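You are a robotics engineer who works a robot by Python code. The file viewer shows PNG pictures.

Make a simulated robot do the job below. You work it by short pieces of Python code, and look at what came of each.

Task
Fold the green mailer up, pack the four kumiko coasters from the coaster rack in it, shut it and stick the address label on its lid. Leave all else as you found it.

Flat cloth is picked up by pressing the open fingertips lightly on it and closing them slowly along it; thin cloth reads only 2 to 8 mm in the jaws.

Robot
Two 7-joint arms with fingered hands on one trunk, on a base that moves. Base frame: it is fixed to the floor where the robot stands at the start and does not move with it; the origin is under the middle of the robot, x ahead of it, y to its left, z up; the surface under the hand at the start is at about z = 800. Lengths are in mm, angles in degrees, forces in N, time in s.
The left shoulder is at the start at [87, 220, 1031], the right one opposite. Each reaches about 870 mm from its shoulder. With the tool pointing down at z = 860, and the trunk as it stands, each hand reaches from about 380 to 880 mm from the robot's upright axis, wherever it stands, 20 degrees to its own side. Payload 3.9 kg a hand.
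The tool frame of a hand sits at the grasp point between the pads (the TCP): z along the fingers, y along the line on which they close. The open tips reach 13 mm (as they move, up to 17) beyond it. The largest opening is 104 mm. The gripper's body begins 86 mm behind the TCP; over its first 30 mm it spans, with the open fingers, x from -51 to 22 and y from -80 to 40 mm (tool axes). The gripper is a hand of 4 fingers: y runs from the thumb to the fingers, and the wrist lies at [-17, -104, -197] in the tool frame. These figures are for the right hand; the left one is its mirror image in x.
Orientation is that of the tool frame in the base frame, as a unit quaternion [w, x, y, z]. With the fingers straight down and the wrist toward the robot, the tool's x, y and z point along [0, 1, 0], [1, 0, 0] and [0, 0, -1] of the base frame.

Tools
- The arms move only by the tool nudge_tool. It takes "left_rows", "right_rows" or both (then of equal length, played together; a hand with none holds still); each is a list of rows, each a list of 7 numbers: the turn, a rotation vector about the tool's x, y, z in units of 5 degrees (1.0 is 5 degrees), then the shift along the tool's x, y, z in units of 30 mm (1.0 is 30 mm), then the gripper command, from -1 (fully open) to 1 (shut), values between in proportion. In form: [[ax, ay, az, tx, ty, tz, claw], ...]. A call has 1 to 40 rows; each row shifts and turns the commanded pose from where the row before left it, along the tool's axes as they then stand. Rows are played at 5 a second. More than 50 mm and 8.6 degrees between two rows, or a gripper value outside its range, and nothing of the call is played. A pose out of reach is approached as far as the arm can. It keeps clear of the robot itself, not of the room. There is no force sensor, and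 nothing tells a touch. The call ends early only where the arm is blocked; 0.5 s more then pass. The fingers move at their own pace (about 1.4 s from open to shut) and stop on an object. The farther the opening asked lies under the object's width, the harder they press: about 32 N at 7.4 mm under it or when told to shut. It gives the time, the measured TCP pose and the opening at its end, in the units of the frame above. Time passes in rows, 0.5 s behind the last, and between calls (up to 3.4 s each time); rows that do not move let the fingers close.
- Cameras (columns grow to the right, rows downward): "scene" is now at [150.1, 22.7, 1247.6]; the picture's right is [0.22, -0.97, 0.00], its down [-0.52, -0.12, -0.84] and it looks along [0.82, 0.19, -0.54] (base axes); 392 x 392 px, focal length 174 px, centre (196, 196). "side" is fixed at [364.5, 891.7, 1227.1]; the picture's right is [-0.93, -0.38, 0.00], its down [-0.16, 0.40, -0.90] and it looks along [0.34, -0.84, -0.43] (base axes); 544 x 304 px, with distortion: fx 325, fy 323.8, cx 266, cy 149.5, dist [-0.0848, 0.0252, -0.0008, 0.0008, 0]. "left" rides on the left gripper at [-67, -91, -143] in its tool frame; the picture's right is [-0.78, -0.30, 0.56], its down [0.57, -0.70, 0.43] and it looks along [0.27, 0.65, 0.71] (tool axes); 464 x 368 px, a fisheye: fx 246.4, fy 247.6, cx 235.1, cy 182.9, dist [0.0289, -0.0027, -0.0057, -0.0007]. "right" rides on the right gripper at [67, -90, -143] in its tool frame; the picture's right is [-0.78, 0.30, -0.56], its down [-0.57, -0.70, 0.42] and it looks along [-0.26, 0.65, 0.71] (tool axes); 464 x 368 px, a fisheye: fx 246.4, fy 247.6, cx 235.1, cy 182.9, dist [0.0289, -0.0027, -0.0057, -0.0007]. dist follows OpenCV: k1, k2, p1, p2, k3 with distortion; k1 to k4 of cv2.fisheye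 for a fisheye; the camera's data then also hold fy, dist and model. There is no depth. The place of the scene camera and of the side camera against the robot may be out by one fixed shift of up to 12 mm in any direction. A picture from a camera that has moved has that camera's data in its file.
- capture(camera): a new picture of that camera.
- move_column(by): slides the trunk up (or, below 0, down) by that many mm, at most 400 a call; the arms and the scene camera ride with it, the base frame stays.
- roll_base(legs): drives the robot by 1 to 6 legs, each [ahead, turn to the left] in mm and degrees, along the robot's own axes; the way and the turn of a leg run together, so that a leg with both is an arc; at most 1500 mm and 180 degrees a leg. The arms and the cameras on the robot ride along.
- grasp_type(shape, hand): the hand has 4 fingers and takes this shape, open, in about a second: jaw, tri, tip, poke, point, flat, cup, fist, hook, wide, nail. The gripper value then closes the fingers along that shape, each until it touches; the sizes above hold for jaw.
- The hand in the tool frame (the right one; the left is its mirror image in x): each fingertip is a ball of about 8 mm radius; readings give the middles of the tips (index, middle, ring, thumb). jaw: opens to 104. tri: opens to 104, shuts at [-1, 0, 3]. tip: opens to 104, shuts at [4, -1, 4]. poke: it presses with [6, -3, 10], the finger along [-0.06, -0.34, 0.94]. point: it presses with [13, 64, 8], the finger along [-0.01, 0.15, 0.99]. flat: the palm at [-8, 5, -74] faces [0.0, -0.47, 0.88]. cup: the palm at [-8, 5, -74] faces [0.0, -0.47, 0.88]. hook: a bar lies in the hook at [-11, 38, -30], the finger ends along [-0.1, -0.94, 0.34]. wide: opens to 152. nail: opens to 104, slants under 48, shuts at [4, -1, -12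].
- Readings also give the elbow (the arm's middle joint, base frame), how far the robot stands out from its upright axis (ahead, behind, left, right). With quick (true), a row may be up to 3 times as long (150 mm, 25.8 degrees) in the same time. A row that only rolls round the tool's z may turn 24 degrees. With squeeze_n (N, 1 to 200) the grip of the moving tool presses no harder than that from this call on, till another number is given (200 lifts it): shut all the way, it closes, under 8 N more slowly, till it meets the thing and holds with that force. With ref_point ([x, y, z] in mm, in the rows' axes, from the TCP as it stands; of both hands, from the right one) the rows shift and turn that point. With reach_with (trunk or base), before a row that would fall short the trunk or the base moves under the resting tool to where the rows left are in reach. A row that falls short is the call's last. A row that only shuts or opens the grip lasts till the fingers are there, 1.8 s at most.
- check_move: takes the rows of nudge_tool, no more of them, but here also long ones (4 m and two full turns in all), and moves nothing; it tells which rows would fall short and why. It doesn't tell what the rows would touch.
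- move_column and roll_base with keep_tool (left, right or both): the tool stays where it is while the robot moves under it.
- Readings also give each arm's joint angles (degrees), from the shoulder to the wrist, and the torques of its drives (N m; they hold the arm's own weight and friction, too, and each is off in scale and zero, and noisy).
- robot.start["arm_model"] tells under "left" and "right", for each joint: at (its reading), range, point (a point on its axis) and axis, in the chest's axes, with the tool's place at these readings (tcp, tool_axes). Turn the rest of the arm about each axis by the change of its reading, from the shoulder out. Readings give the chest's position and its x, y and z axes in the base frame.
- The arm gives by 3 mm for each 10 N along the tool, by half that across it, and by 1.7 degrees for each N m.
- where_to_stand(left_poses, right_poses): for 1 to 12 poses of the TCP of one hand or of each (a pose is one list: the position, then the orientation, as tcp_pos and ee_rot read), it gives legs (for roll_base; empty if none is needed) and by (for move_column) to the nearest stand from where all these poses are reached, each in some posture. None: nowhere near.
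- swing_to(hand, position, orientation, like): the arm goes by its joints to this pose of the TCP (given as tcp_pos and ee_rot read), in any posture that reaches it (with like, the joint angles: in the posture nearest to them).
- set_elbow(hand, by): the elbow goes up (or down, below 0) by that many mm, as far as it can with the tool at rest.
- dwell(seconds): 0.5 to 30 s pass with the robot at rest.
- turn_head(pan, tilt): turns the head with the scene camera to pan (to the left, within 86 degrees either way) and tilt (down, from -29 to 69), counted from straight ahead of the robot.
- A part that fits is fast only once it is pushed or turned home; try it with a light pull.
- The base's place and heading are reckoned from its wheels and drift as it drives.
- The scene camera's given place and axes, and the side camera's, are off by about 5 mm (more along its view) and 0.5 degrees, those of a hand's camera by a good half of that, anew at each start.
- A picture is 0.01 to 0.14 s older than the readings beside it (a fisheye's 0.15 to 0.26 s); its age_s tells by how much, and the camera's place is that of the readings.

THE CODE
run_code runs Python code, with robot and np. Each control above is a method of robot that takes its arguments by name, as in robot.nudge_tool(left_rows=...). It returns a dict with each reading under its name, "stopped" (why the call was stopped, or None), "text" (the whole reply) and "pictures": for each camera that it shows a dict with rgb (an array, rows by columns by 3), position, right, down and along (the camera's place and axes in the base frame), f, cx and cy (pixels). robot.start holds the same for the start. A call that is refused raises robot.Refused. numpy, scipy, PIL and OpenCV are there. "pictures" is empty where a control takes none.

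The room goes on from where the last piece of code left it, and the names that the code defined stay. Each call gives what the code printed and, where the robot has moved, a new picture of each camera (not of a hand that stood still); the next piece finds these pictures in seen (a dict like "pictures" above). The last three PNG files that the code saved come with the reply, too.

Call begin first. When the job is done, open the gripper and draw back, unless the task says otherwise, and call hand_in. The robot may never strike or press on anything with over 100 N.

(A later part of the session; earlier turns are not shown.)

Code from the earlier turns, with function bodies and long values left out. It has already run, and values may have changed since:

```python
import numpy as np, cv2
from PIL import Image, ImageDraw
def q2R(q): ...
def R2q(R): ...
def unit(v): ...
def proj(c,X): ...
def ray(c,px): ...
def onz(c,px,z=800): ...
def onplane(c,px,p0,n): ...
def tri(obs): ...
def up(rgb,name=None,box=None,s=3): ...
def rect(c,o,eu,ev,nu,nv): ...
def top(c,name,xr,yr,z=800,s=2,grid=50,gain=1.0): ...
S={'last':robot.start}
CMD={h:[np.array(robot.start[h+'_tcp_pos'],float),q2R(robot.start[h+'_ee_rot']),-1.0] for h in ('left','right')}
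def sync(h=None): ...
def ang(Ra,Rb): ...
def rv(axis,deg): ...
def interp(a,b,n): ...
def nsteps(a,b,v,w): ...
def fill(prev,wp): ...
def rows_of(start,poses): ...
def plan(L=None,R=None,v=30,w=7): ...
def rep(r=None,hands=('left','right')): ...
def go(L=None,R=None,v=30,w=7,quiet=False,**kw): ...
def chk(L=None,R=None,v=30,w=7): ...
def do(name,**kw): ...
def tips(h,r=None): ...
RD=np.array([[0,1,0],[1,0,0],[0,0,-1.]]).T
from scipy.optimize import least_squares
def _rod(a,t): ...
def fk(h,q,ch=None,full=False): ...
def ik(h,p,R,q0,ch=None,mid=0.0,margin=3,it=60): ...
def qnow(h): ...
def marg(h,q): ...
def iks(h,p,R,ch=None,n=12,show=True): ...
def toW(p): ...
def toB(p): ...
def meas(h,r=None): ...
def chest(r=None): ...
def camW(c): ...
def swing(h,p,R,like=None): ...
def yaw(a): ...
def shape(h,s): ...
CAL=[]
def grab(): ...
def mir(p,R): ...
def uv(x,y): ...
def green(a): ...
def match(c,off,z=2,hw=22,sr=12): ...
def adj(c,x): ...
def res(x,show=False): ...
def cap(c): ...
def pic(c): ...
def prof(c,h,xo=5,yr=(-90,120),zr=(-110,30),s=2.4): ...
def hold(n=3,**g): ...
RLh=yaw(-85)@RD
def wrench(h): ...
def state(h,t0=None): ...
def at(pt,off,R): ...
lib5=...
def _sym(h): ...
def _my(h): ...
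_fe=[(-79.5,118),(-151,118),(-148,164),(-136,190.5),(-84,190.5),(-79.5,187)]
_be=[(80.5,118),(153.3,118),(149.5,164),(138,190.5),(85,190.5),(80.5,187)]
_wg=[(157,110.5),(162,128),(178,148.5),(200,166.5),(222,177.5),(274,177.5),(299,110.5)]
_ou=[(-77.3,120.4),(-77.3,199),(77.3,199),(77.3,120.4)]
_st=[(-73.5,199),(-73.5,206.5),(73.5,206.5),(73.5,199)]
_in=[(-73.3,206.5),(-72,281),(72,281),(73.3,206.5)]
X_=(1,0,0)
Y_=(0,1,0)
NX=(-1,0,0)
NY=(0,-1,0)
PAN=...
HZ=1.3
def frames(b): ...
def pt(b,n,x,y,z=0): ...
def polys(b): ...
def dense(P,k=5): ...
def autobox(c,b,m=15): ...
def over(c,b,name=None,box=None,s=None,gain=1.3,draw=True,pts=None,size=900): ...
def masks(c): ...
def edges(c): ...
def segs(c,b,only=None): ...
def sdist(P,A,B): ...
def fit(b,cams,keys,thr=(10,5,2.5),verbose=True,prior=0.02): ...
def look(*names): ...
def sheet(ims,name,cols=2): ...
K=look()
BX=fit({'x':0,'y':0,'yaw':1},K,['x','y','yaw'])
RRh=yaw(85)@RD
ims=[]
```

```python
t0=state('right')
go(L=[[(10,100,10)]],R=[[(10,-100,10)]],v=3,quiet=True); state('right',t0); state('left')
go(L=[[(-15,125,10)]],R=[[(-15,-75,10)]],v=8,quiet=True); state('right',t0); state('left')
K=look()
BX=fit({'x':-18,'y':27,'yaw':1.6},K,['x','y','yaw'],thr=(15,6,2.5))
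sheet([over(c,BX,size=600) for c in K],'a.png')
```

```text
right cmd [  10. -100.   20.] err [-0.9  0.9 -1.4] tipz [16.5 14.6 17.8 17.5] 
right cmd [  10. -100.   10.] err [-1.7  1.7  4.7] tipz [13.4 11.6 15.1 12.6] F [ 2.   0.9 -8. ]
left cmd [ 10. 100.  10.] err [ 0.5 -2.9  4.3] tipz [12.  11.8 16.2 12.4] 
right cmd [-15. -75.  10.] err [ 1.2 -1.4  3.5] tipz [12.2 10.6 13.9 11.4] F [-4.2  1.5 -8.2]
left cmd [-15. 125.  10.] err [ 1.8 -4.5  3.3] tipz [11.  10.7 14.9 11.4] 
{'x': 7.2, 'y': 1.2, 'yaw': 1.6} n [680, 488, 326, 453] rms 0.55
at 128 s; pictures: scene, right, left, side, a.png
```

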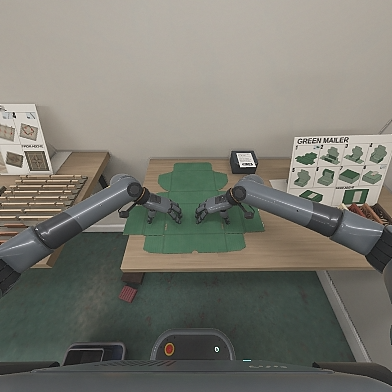

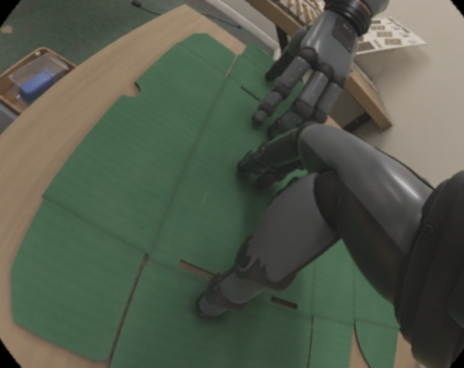

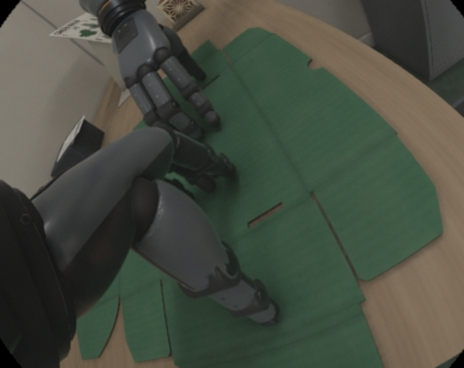

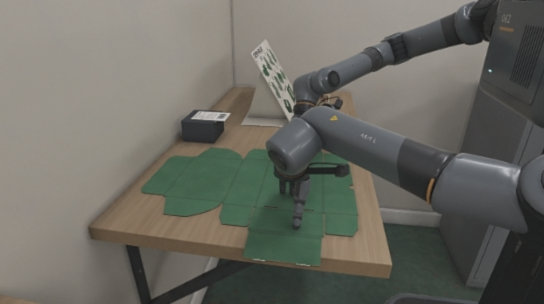

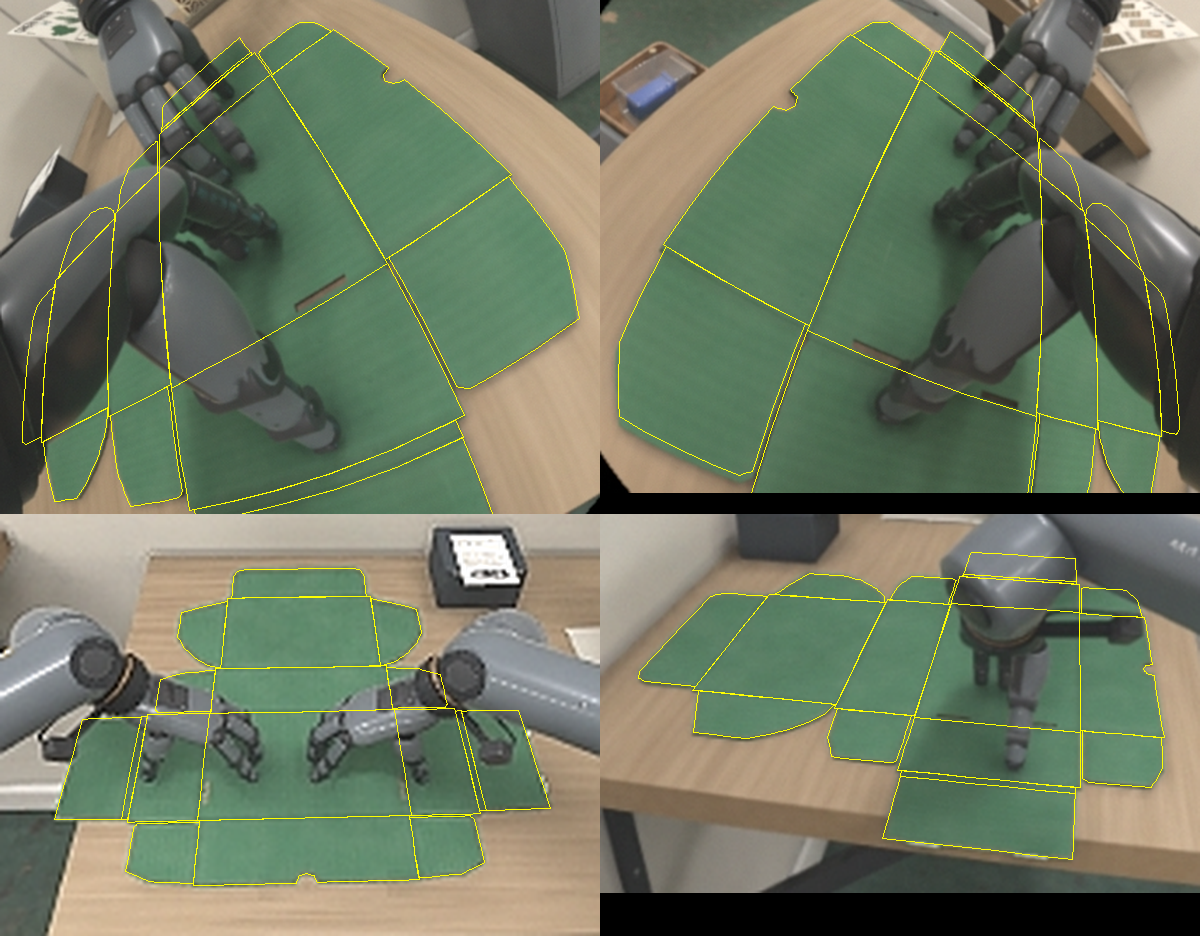

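```python
go(L=[[(-15,170,60)]],R=[[(-15,-170,60)]])
shape('left','flat'); shape('right','flat')
RLf=yaw(-60)@RD; RRf=yaw(60)@RD
do('dwell',seconds=0.5)
mL=np.array(S['last']['left_fingertips'][1]); mR=np.array(S['last']['right_fingertips'][1]); print(S['last']['left_fingertips'],S['last']['right_fingertips'])
go(L=[[at((50,80,25),mL,RLf),RLf]],R=[[at((50,-80,25),mR,RRf),RRf]])
tL=state('left'); tR=state('right')
for z in (13,9,6):
    go(L=[[at((50,80,z),mL,RLf),RLf]],R=[[at((50,-80,z),mR,RRf),RRf]],v=5,quiet=True); state('left',tL); state('right',tR)
```

```text
left p [-13.7 166.9  59.8] err [ 1.3 -3.1 -0.2] rot 0.3 w 103.7 q [34, 55, -38, 103, 90, -67, -48]
right p [ -15.5 -173.    60.4] err [-0.5 -3.   0.4] rot 0.5 w 97.3 q [44, 65, -54, 103, 103, -57, -52]
left flat [[-15.9, 93.7, -21.9], [11.3, 98.2, -14.2], [38.2, 92.7, -19.3], [-48.1, 52.0, -44.7]]
right flat [[16.1, 90.0, -18.1], [-11.3, 103.1, -17.2], [-37.3, 93.4, -20.4], [47.5, 52.6, -45.1]]
[[-18.1, 96.9, -25.3], [10.5, 105.5, -19.1], [39.2, 97.2, -23.7], [-41.8, 55.7, -46.9]] [[15.7, 93.4, -19.6], [-10.3, 105.7, -19.3], [-38.9, 96.9, -23.8], [42.0, 56.8, -46.0]]
left p [-12.2 164.6   5.1] err [-0.4 -1.5 -0.8] rot 0.5 w 0.0 q [24, 54, -42, 107, 68, -52, -20]
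right p [ -13.5 -167.5    4.4] err [-1.7 -1.1 -1.3] rot 0.3 w 0.1 q [38, 66, -61, 108, 77, -38, -17]
left cmd [-11.8 166.1   5.9] err [-0.4 -1.5 -0.8] tipz [29.1 24.3 29.1 52.2] 
right cmd [ -11.8 -166.4    5.7] err [-1.7 -1.1 -1.3] tipz [24.2 24.  28.5 51.9] 
left cmd [-11.8 166.1  -6.1] err [-0.5 -1.6 -1.2] tipz [16.7 11.8 16.5 39.8] F [ 1.1 -1.8 -0.3]
right cmd [ -11.8 -166.4   -6.3] err [ 0.2 -0.9 -0.8] tipz [12.7 12.5 17.  40.4] F [-0.3  0.3  0. ]
left cmd [-11.8 166.1 -10.1] err [-0.2 -1.6 -1.5] tipz [12.8  8.6 12.8 35.7] F [-2.   0.2  1.1]
right cmd [ -11.8 -166.4  -10.3] err [-0.  -0.3 -0.4] tipz [10.3  9.2 13.7 37. ] F [ 0.9  0.1 -2.5]
left cmd [-11.8 166.1 -13.1] err [ 0.5 -1.7  1.8] tipz [13.7  9.4 13.4 36.4] F [-1.  -1.5 -2. ]
right cmd [ -11.8 -166.4  -13.3] err [0.6 0.2 2.3] tipz [10.5  9.5 14.1 37. ] F [-0.5  0.2 -3.8]
at 139 s; pictures: scene, right, left, side
```

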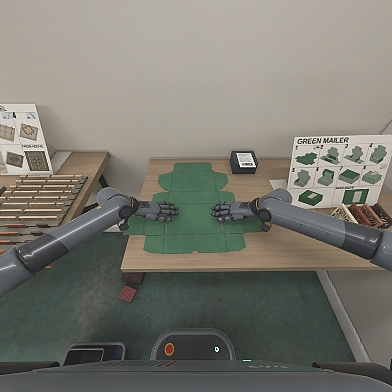

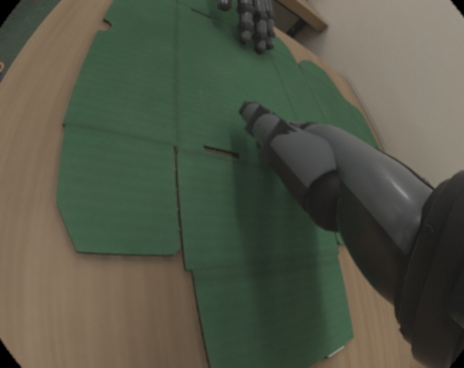

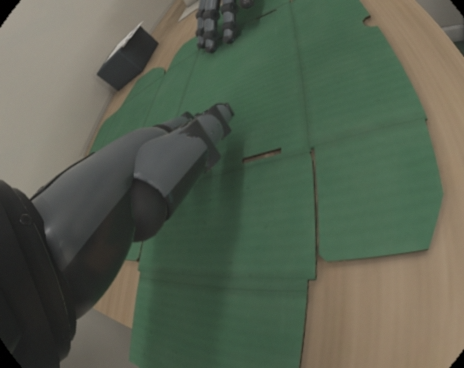

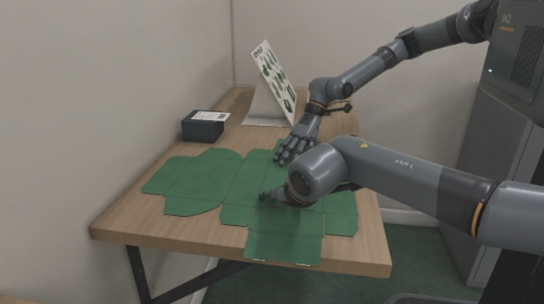

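```python
def dragto(dx,dy,z,v=8):
    go(L=[[at((50+dx,80+dy,z),mL,RLf),RLf]],R=[[at((50+dx,-80+dy,z),mR,RRf),RRf]],v=v,quiet=True); state('left',tL); state('right',tR)
dragto(0,0,3); dragto(-25,25,3)
K=look()
BX=fit({'x':-18,'y':27,'yaw':1.6},K,['x','y','yaw'],thr=(15,6,2.5))
```

```text
left cmd [-11.8 166.1 -16.1] err [ 0.8 -1.5  2. ] tipz [11.3  9.6 11.1 33.8] F [-2.5 -0.3 -1.4]
right cmd [ -11.8 -166.4  -16.3] err [-1.1  0.2  2.2] tipz [15.7  9.9 11.4 34.3] F [ 1.4  2.3 -6.9]
left cmd [-36.8 191.1 -16.1] err [ 0.9 -2.7  3.8] tipz [13.5 10.1 13.5 35.8] F [-1.5  2.4 -4.4]
right cmd [ -36.8 -141.4  -16.3] err [ 0.1 -1.8  2.6] tipz [13.9  7.5 12.5 34.8] F [-2.9  1.  -6.6]
{'x': 0.6, 'y': 7.0, 'yaw': 1.6} n [611, 664, 337, 389] rms 0.79
at 141 s; pictures: scene, right, left, side
```

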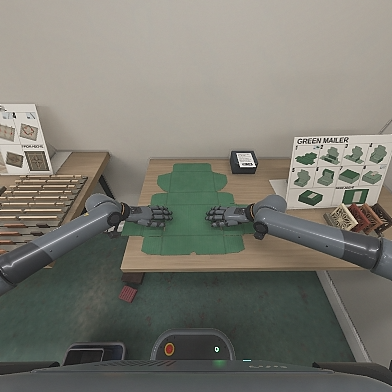

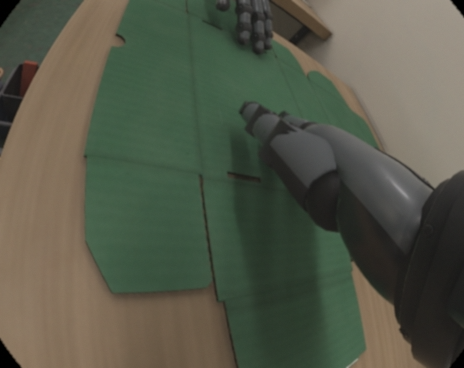

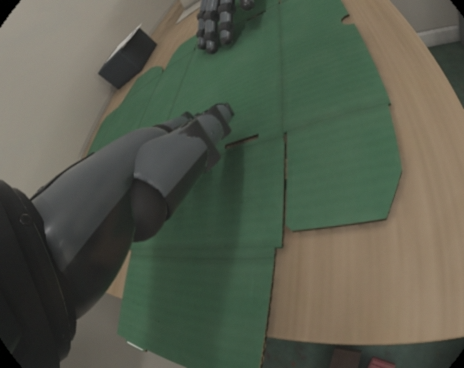

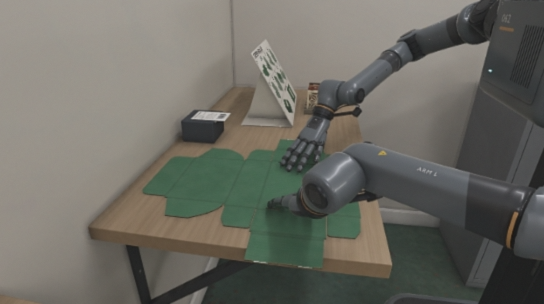

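```python
go(L=[[CMD['left'][0]+[0,0,70]]],R=[[CMD['right'][0]+[0,0,70]]],quiet=True)
shape('left','nail'); shape('right','nail')
RLn=yaw(-15)@rv([0,1,0],7)@RD; RRn=yaw(15)@rv([0,1,0],7)@RD
go(L=[[(70,225,60),RLn,0.1]],R=[[(70,-215,60),RRn,0.1]])
hold(3,left=0.1,right=0.1)
K=look()
BX=fit(BX,K,['x','y','yaw'],thr=(8,4,2.5))
iL=np.array(S['last']['left_fingertips'][0]); iR=np.array(S['last']['right_fingertips'][0])
pL=pt(BX,'floor',92,222); pR=pt(BX,'floor',92,-225); print(pL,pR)
go(L=[[at((*pL[:2],20),iL,RLn)]],R=[[at((*pR[:2],20),iR,RRn)]],quiet=True)
tL=state('left'); tR=state('right')
for z in (11,8,7):
    go(L=[[at((*pL[:2],z),iL,RLn)]],R=[[at((*pR[:2],z),iR,RRn)]],v=4,quiet=True); state('left',tL); state('right',tR)
```

```text
left nail [[-12.0, 58.6, 2.3], [11.1, -3.5, -40.6], [29.7, -5.8, -49.2], [-10.7, -52.4, 3.9]]
right nail [[12.3, 59.4, 3.3], [-10.5, -3.9, -44.0], [-30.0, -5.7, -49.6], [10.7, -50.8, 4.4]]
left p [ 70.2 224.2  57.5] err [ 0.2 -0.8 -2.5] rot 0.2 w 47.1 q [32, 50, -39, 99, 44, -66, 28]
right p [  70.2 -216.6   58.7] err [ 0.2 -1.6 -1.3] rot 0.5 w 47.3 q [43, 61, -56, 101, 52, -56, 37]
left w 47.1 [[-10.4, 29.8, -11.9], [11.3, -3.3, -46.6], [30.3, -7.4, -53.8], [-1.4, -32.4, -13.6]]
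right w 47.3 [[9.8, 30.9, -12.2], [-11.4, -3.3, -45.7], [-30.3, -7.0, -53.8], [1.4, -32.5, -13.1]]
{'x': 0.5, 'y': 5.2, 'yaw': 1.6} n [390, 482, 399, 383] rms 0.57
[ 86.18356732 229.7128998    1.3       ] [  98.86269453 -217.10724269    1.3       ]
left cmd [ 58.9 247.8  11.8] err [ 0.5 -1.5 -0.9] tipz [19.2 57.6 65.3 28.2] 
right cmd [  70.3 -234.9   11.7] err [-1.  -2.5 -0.7] tipz [19.4 56.7 65.1 28. ] 
left cmd [ 58.9 247.8   2.8] err [ 0.9 -1.8 -0.6] tipz [10.5 48.9 56.6 19.5] F [-2.9 -0.2  1.7]
right cmd [  70.3 -234.9    2.7] err [-0.8 -1.7  0.2] tipz [11.3 48.6 57.  19.9] F [-1.4  0.2  1.5]
left cmd [ 58.9 247.8  -0.2] err [ 1.4 -1.8 -0.2] tipz [ 7.9 46.3 54.  16.9] F [ 2.1 -0.8 -2.9]
right cmd [  70.3 -234.9   -0.3] err [-0.2 -2.  -0.1] tipz [ 8.  45.3 53.7 16.6] F [-1.2 -0.   0.7]
left cmd [ 58.9 247.8  -1.2] err [ 1.4 -1.8  1. ] tipz [ 8.1 46.5 54.2 17.1] F [ 0.3 -0.9 -2.4]
right cmd [  70.3 -234.9   -1.3] err [-0.1 -1.9  0.4] tipz [ 7.3 44.8 53.2 15.9] F [-0.9  0.3 -1. ]
at 150 s; pictures: scene, right, left, side
```

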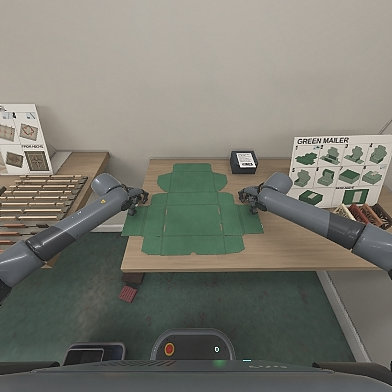

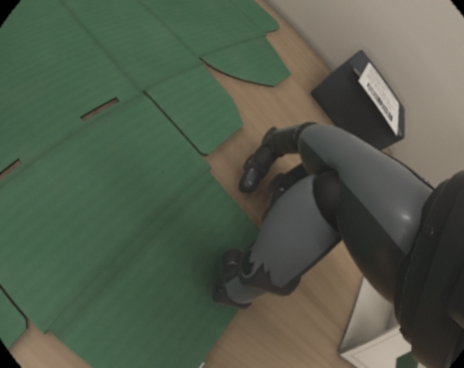

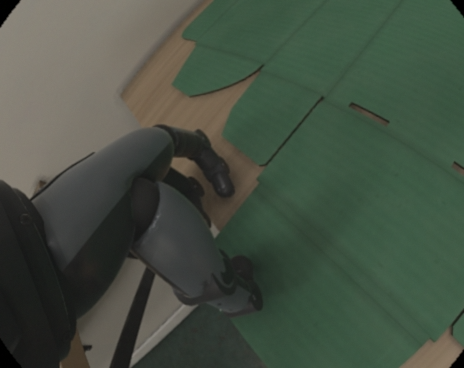

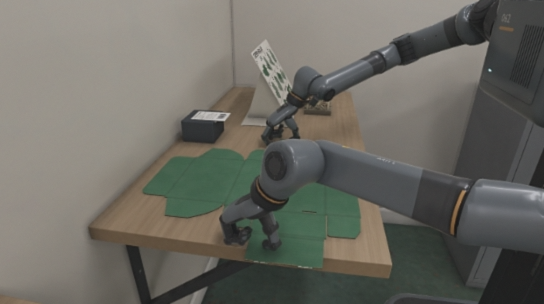

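```python
go(L=[[at((40,pL[1],7.2),iL,RLn)]],R=[[at((40,pR[1],6.8),iR,RRn)]],v=6,quiet=True); state('left',tL); state('right',tR)
K=look()
BX=fit({'x':-38,'y':5,'yaw':0},K,['x','y','yaw'],thr=(15,6,2.5))
if BX['x']<-30:
    go(L=[[at((-8,pL[1],7.2),iL,RLn)]],R=[[at((-8,pR[1],6.8),iR,RRn)]],v=6,quiet=True); state('left',tL); state('right',tR)
    K=look()
    BX=fit({'x':-86,'y':5,'yaw':0},K,['x','y','yaw'],thr=(15,6,2.5))
```

```text
left cmd [ 12.7 247.8  -1. ] err [ 0.4 -1.4  0.7] tipz [ 8.1 46.4 54.  17. ] F [-2.1 -0.  -3.6]
right cmd [  11.5 -234.9   -1.5] err [2.9 0.1 1. ] tipz [ 6.8 45.2 53.5 16.3] F [-4.9 -1.  -2.2]
{'x': -39.5, 'y': 7.6, 'yaw': -0.2} n [389, 453, 378, 351] rms 0.60
left cmd [-35.3 247.8  -1. ] err [ 0.1 -1.4  0.4] tipz [ 7.8 46.1 53.7 16.6] F [-6.8  0.8 -0.8]
right cmd [ -36.5 -234.9   -1.5] err [-0.2 -0.9  0.8] tipz [ 7.4 45.  53.3 16. ] F [-10.3  -2.4   1.6]
{'x': -88.4, 'y': 7.8, 'yaw': -0.4} n [398, 472, 300, 333] rms 0.78
at 154 s; pictures: scene, right, left, side
```

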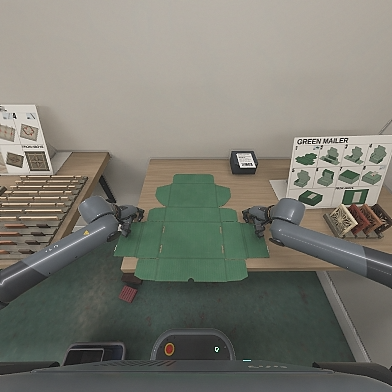

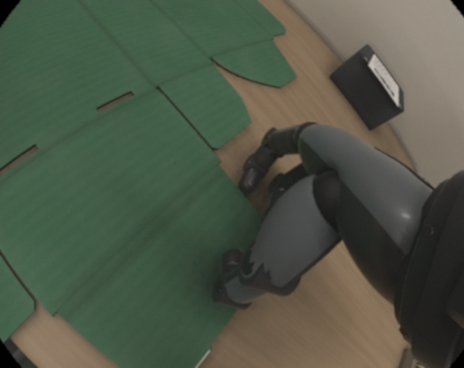

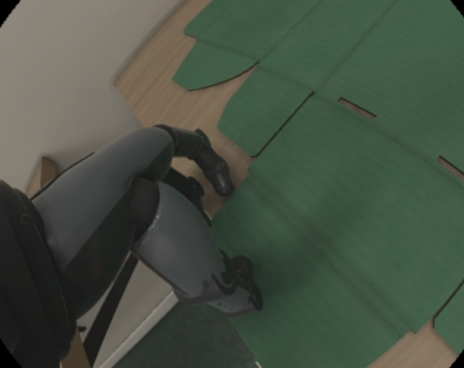

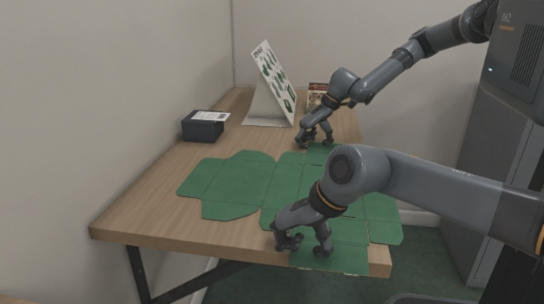

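```python
go(L=[[CMD['left'][0]+[3,0,3]],[CMD['left'][0]+[3,0,90]]],R=[[CMD['right'][0]+[3,0,3]],[CMD['right'][0]+[3,0,90]]],quiet=True)
th=np.array(S['last']['right_fingertips'][3])
cp,cR=chest()
for back in (0,70,130):
  for yw in (20,45):
    R=yaw(yw)@rv([0,1,0],-30)@RD
    print(back,yw); iks('right',at((-260,-50,-15),th,R),R,(cp-[back,0,0],cR))
```

```text
0 20
   right [-15, 49, -65, 120, -72, -44, 97] margin 24 elbow [-539. -418.  200.] wrist [-398. -120.  108.]
   right [-25, 45, -45, 138, 136, 38, -118] margin 6 elbow [-579. -406.  203.] wrist [-398. -120.  108.]
0 45
   right [-31, 40, -34, 118, -99, 8, 109] margin 26 elbow [-609. -383.  199.] wrist [-356. -172.  108.]
   right [-25, 47, -46, 119, -70, -4, 84] margin 25 elbow [-578. -412.  209.] wrist [-356. -172.  108.]
   right [-28, 44, -47, 121, -46, -6, 55] margin 23 elbow [-598. -397.  204.] wrist [-356. -172.  108.]
70 20
   right [-14, 40, -55, 115, -62, -35, 85] margin 29 elbow [-604. -387.  172.] wrist [-398. -120.  108.]
   right [15, 56, -68, 132, 145, 56, -97] margin 12 elbow [-469. -440.  232.] wrist [-398. -120.  108.]
70 45
   right [-10, 48, -52, 115, -46, -9, 69] margin 29 elbow [-578. -419.  195.] wrist [-356. -172.  108.]
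   right [-14, 44, -49, 118, -25, -11, 44] margin 26 elbow [-600. -403.  185.] wrist [-356. -172.  108.]
   right [-19, 39, -46, 122, -4, -14, 17] margin 22 elbow [-624. -382.  175.] wrist [-356. -172.  108.]
   right [-4, 53, -41, 119, -155, 11, -169] margin 3 elbow [-546. -440.  215.] wrist [-356. -172.  108.]
130 20
   right [-12, 31, -47, 110, -50, -29, 70] margin 34 elbow [-653. -347.  147.] wrist [-398. -120.  108.]
   right [31, 56, -74, 125, 153, 56, -91] margin 11 elbow [-466. -429.  257.] wrist [-398. -120.  108.]
130 45
   right [-1, 45, -52, 111, -23, -11, 53] margin 33 elbow [-595. -409.  184.] wrist [-356. -172.  108.]
   right [-10, 35, -43, 118, 13, -19, 6] margin 26 elbow [-639. -370.  157.] wrist [-356. -172.  108.]
   right [66, 58, -110, 123, 140, 42, -63] margin 21 elbow [-378. -408.  366.] wrist [-356. -172.  108.]
   right [9, 53, -46, 110, -148, 10, -169] margin 3 elbow [-548. -436.  219.] wrist [-356. -172.  108.]
at 156 s; pictures: scene, right, left, side
```

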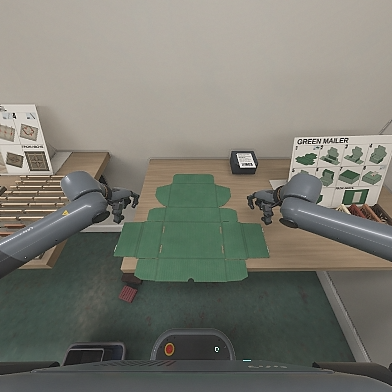

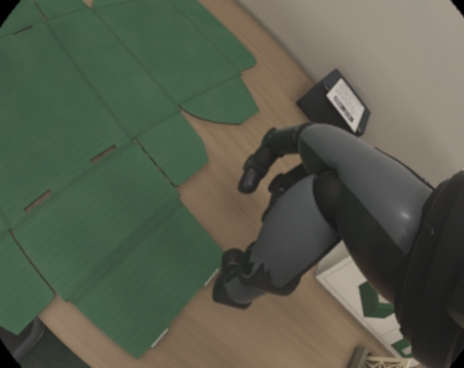

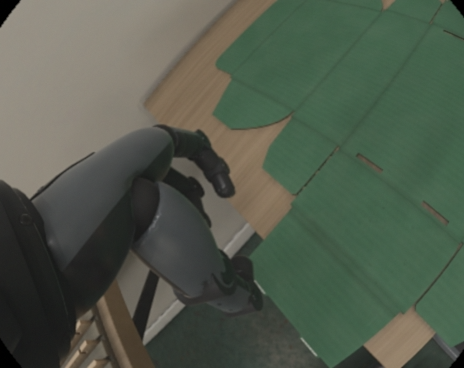

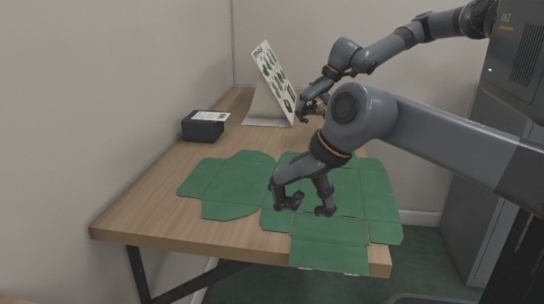

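```python
for i in range(3):
    t=S['last']['time_s']; r=do('roll_base',legs=[[-30,0]]); print(r['time_s']-t,r['robot x, y, heading'],r['stopped'])
sync(); rep()
K=look()
b1=fit(BX,K[:3],['x','y','yaw'],thr=(8,4,2.5)); b2=fit(BX,K[3:],['x','y','yaw'],thr=(8,4,2.5))
```

```text
1.4000000000000057 [-3.7, 90.7, 11.4] None
0.799999999999983 [-34.3, 76.3, 11.6] None
1.4000000000000057 [-65.6, 75.3, 11.6] None
left p [-120.2  246.1   87.5] err [0. 0. 0.] rot 0.0 w 47.0 q [15, 64, -30, 124, 45, -67, 36]
right p [-123.9 -237.4   85.1] err [0. 0. 0.] rot 0.0 w 46.5 q [29, 79, -50, 125, 49, -54, 46]
{'x': -87.7, 'y': 8.0, 'yaw': -0.3} n [331, 398, 286] rms 0.73
{'x': -88.5, 'y': 9.9, 'yaw': -0.4} n [409] rms 0.32
at 159 s; pictures: scene, right, left, side
```

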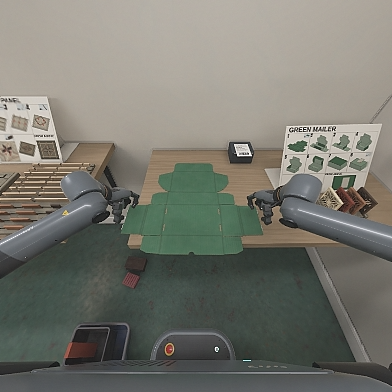

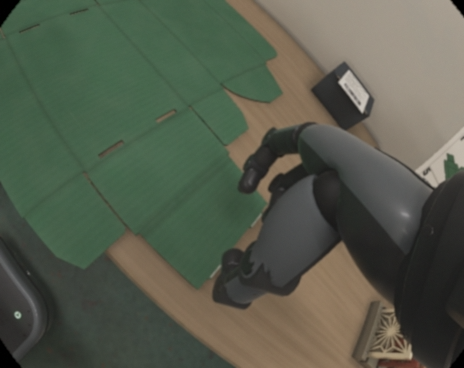

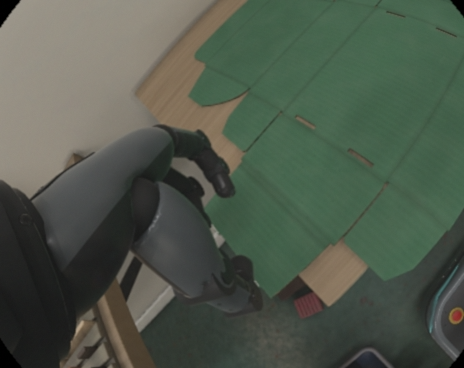

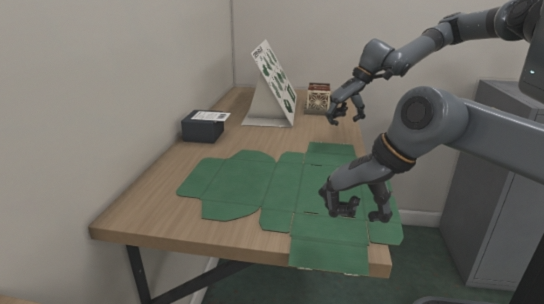

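```python
BX=b1
shape('left','jaw')
hp=pt(BX,'floor',5,100)
RA=yaw(15)@rv([0,1,0],-28)@RD
p0=pt(BX,'F',-178,-40); p0[2]=-13
chk(R=[[at(p0+[0,-60,100],th,RA),RA],[at(p0+[0,0,50],th,RA)],[at(p0,th,RA)]])
go(L=[[(*hp[:2],70),RLh],[(*hp[:2],20)]],R=[[at(p0+[0,-60,100],th,RA),RA],[at(p0+[0,0,50],th,RA)]])
tL=state('left')
go(L=[[(*hp[:2],9)]],R=[[at(p0,th,RA)]],v=10); state('left',tL); tR=state('right'); print(tips('right'))
```

```text
left jaw [[-12.4, 57.1, 3.5], [10.8, 55.9, 4.0], [33.7, 51.9, 1.8], [0.3, -59.1, 0.6]]
every row is in reach
right fingertips at the last pose, as now bent (base frame): [[357.0, 151.0, 816.0], [326.0, 112.0, 830.0], [328.0, 92.0, 835.0], [312.0, 119.0, 787.0]]
left p [-84.7 108.2  20.2] err [-2.5  0.2  0.2] rot 0.3 w 97.0 q [38, 44, -44, 94, 83, -64, -47]
right p [-232.1  -23.8   40.7] err [-0.2 -0.3  0. ] rot 0.4 w 46.5 q [0, 42, -65, 124, -48, -56, 80]
left cmd [-82.2 107.9  20. ] err [-2.5  0.2  0.2] tipz [17.1 16.7 20.5 19.5] 
left p [-85.  108.1  14.8] err [-2.8  0.2  5.8] rot 0.9 w 96.9 q [37, 44, -44, 93, 84, -63, -48]
right p [-232.5  -23.8   -6.6] err [-0.6 -0.3  2.7] rot 0.4 w 46.5 q [-1, 41, -66, 115, -54, -51, 87]
left cmd [-82.2 107.9   9. ] err [-2.8  0.2  5.8] tipz [12.3 12.  15.9 13.5] F [ 0.5 -1.6 -6.7]
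right cmd [-231.9  -23.5   -9.3] err [-0.6 -0.3  2.7] tipz [ 17.5  32.1  37.5 -10.5] 
[[-215.40271243   -8.92553034   17.48148753]
 [-253.452026    -41.05979192   32.05059765]
 [-255.46395143  -61.14118485   37.45428285]
 [-266.5529687   -31.39211747  -10.54214083]]
at 166 s; pictures: scene, right, left, side
```

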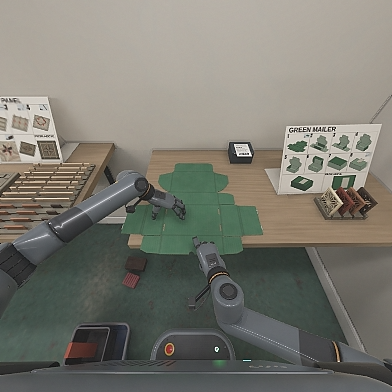

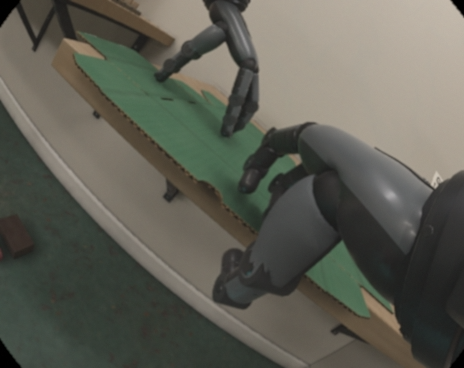

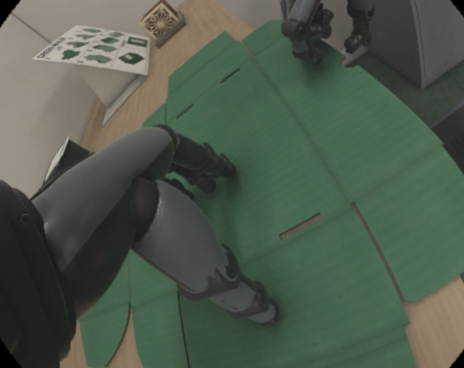

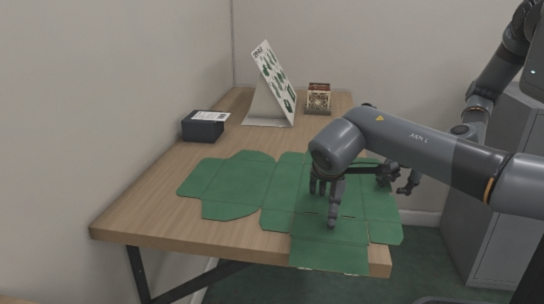

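```python
def W_(b,**k): d=dict(b); d.update(k); return d
def Rfw(a): return yaw(15)@rv([0,1,0],-28*max(0,1-a/110))@RD
def fw(a,r=64,y=-40,off=-9.5): return [at(pt(W_(BX,F=a),'F',-77.3-r,y,off),th,Rfw(a)),Rfw(a)]
go(R=[fw(0,off=-15)]+[fw(a) for a in (0,10,20,30)],v=8,quiet=True); state('right',tR); state('left',tL)
go(R=[fw(a,r=62) for a in (40,50,60)],v=8,quiet=True); state('right',tR); state('left',tL)
K=look()
b=fit(W_(BX,F=60),K,['x','y','yaw','F','pitch','z'],thr=(10,5,2.5))
sheet([over(c,b,size=700) for c in K],'a.png')
```

```text
right cmd [-191.2  -23.6   24.1] err [-1.8  1.2  0.7] tipz [46.  66.4 72.7 23.7] F [6.8 2.2 4.6]
left cmd [-82.2 107.9   9. ] err [-1.6 -0.9  8. ] tipz [14.8 14.6 18.6 15.3] F [  0.4  -1.9 -12.3]
right cmd [-170.7  -23.9   44.6] err [-3.8  1.4 -1.2] tipz [61.4 87.1 94.  48.5] F [15.9  7.6  1.9]
left cmd [-82.2 107.9   9. ] err [-1.   0.4  8.2] tipz [14.9 14.2 18.7 15.5] F [ -1.6  -4.  -12.7]
{'x': -86.9, 'y': 6.6, 'yaw': 0.6, 'F': 53.9, 'pitch': 0.8, 'z': 2.7} n [349, 563, 289, 394] rms 0.83
at 176 s; pictures: scene, right, left, side, a.png
```

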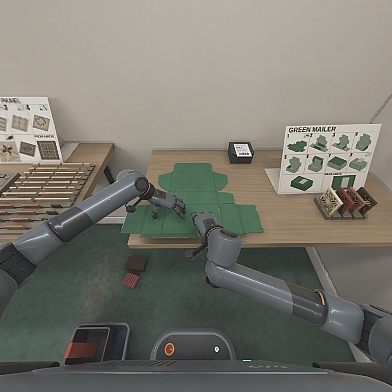

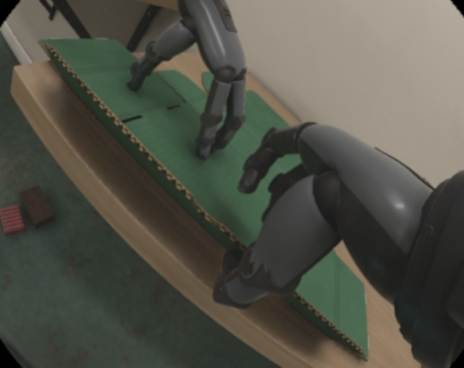

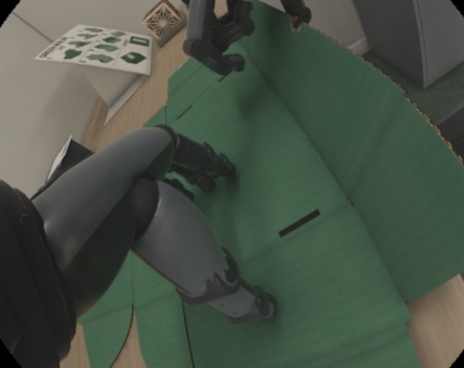

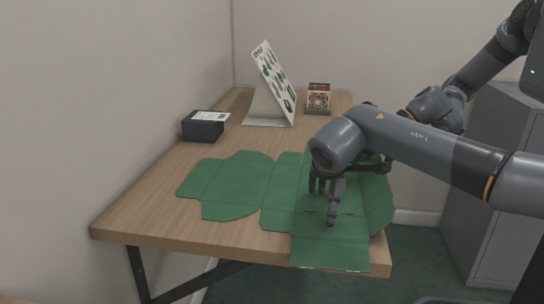

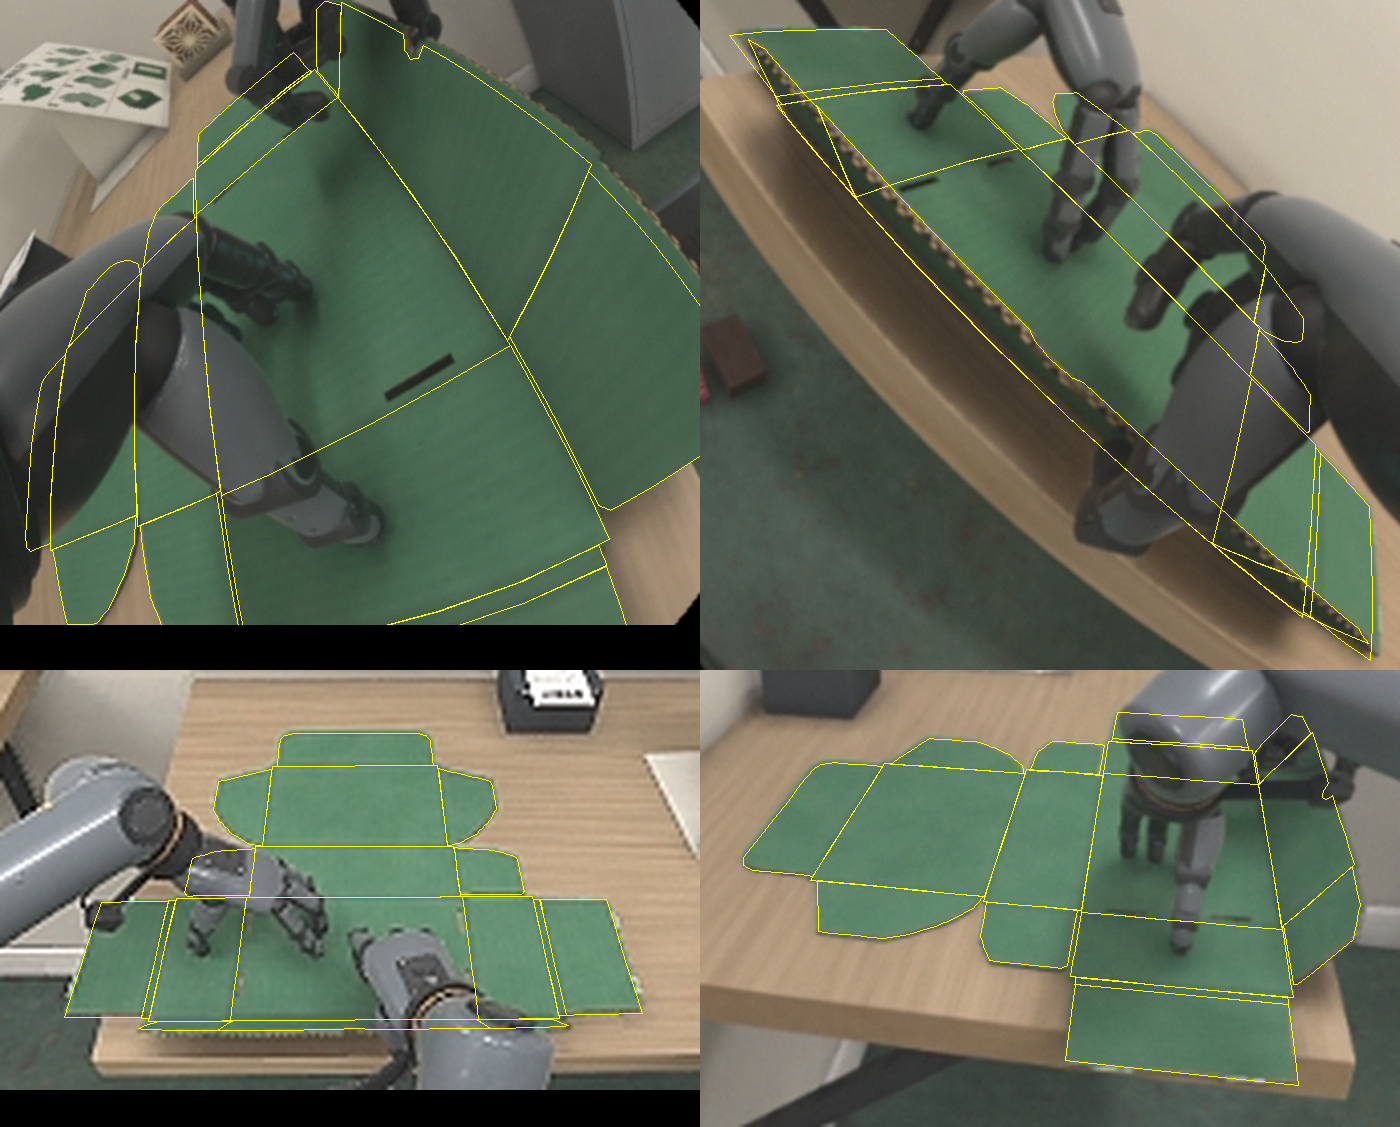

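```python
go(L=[[(*hp[:2],6)]],quiet=True); state('left',tL)
go(R=[fw(a,r=62) for a in (70,80,90)],v=8,quiet=True); state('right'); state('left',tL)
K=look(); b=fit(W_(b,F=85),K,['x','y','yaw','F','pitch','z'],thr=(10,5,2.5))
go(R=[fw(a,r=62) for a in (100,110,120)],v=8,quiet=True); state('right'); state('left',tL)
K=look(); b=fit(W_(b,F=113),K,['x','y','yaw','F','pitch','z'],thr=(10,5,2.5))
print(tips('right'),tips('left'))
sheet([over(c,b,size=700) for c in K],'a.png')
```

```text
left cmd [-82.2 107.9   6. ] err [-1.  -0.4  9.5] tipz [13.2 12.5 17.  13.5] F [ -0.4  -1.1 -14. ]
right cmd [-142.   -24.3   53.1] err [-1.4  0.1 -0. ] tipz [ 67.4  98.2 105.9  62.7] 
left cmd [-82.2 107.9   6. ] err [-0.1 -0.7  8.2] tipz [12.  11.4 15.8 12. ] F [ -3.1   0.6 -11.3]
{'x': -84.8, 'y': 5.0, 'yaw': 1.2, 'F': 84.4, 'pitch': 0.2, 'z': -0.5} n [570, 697, 280, 387] rms 0.58
right cmd [-110.7  -24.7   46.6] err [-2.   1.9  3.3] tipz [ 61.6  95.5 103.5  62.5] 
left cmd [-82.2 107.9   6. ] err [-0.7 -0.8  8.1] tipz [12.2 11.5 16.  12.1] F [ -2.7   1.2 -10.6]
{'x': -85.3, 'y': 5.5, 'yaw': 1.3, 'F': 116.2, 'pitch': 0.1, 'z': -0.4} n [645, 588, 271, 396] rms 0.49
[[ -86.92550658   -5.68875765   61.62714134]
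 [-113.13557642  -34.97114185   95.51215593]
 [-111.85021079  -54.24255013  103.47900337]
 [-144.30869532  -29.56038372   62.52442556]] [[-88.81323853  47.22678259  12.17420079]
 [-66.49208532  48.14718399  11.52691372]
 [-42.85613719  51.42389376  16.04964842]
 [-88.53111371 166.68329747  12.13603411]]
at 188 s; pictures: scene, right, left, side, a.png
```

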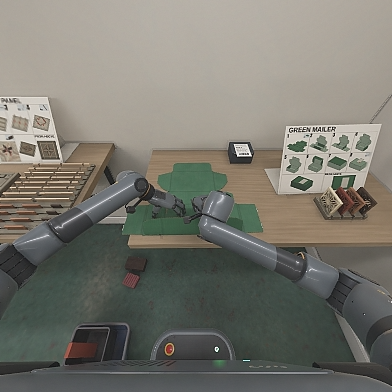

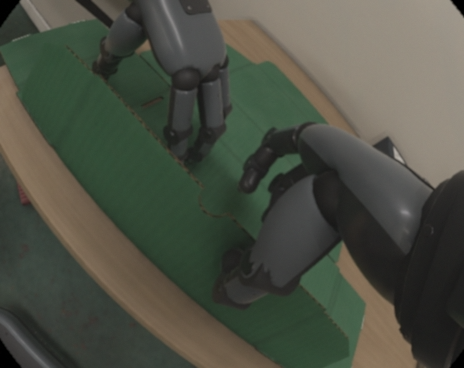

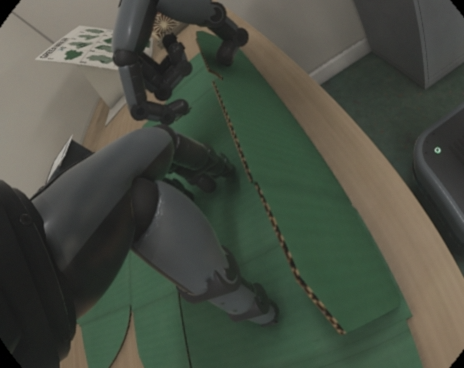

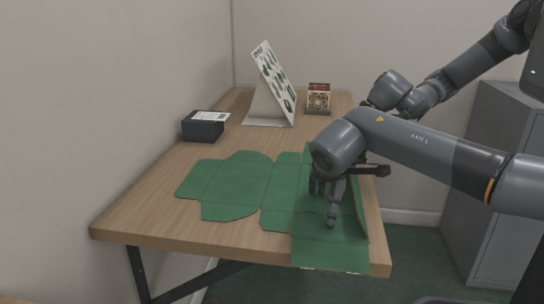

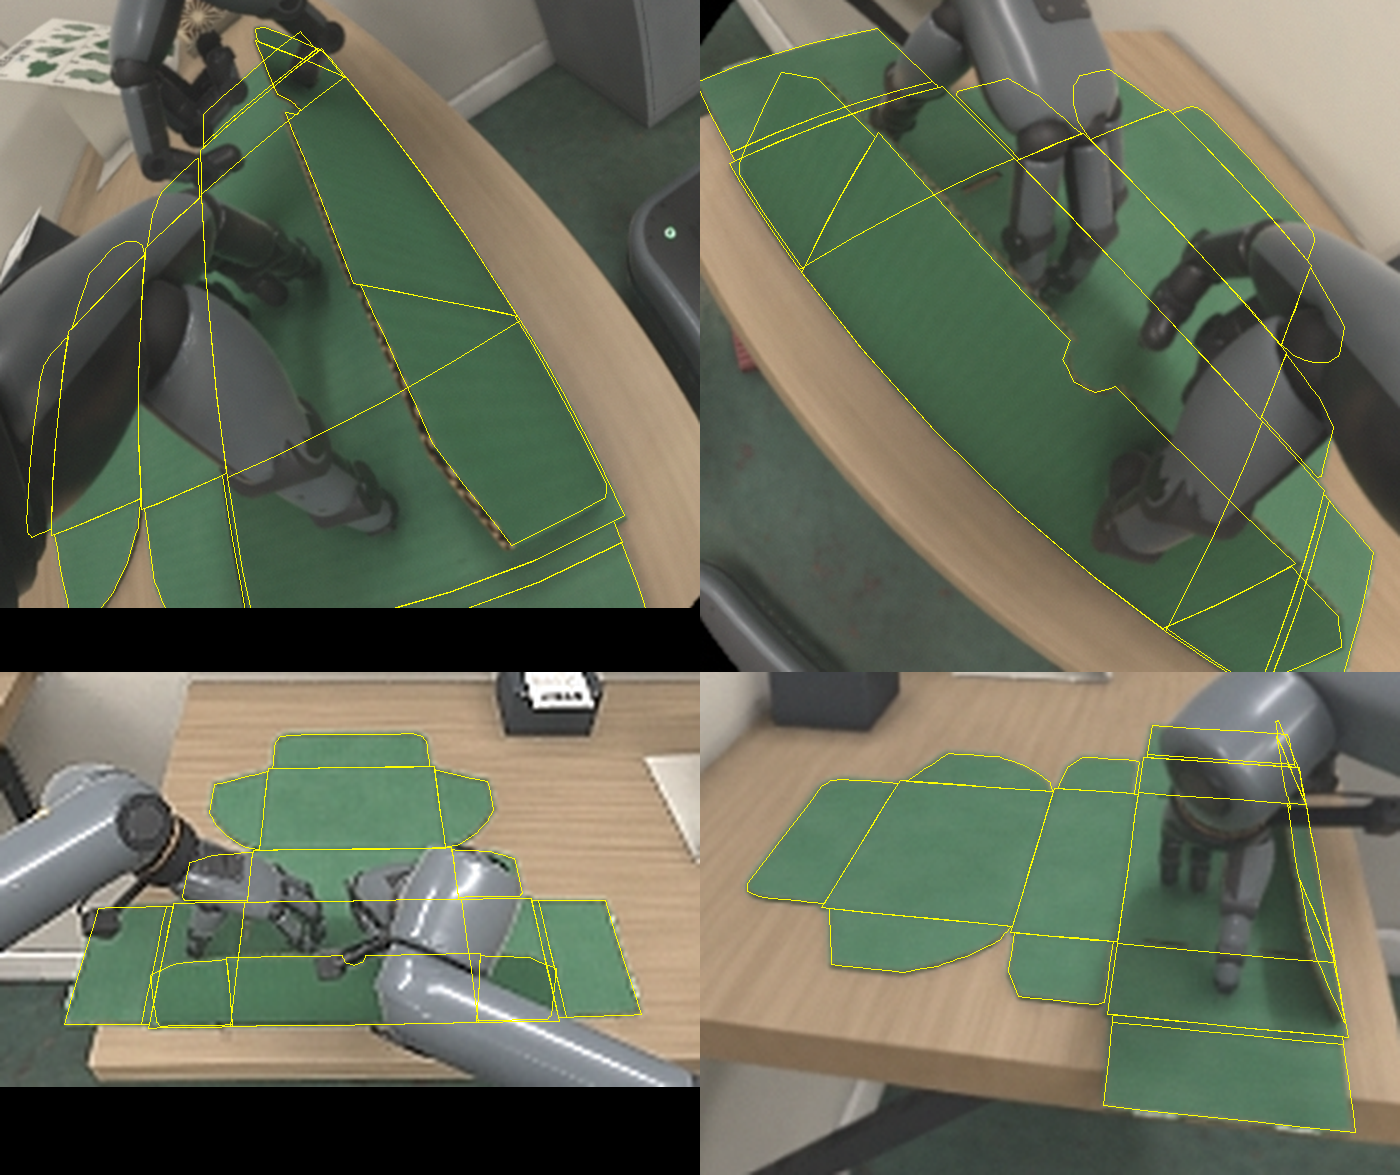

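```python
BX=W_(b,pitch=0,z=0)
go(R=[fw(a,r=62) for a in (105,90,75)],v=8,quiet=True)
K=look(); b=fit(W_(BX,F=90),K,['x','y','yaw','F'],thr=(20,10,5,2.5))
sheet([over(c,b,size=600) for c in K],'a.png')
```

```text
{'x': -85.6, 'y': 5.9, 'yaw': 1.2, 'F': 89.4} n [509, 616, 287, 410] rms 0.55
at 194 s; pictures: scene, right, left, side, a.png
```

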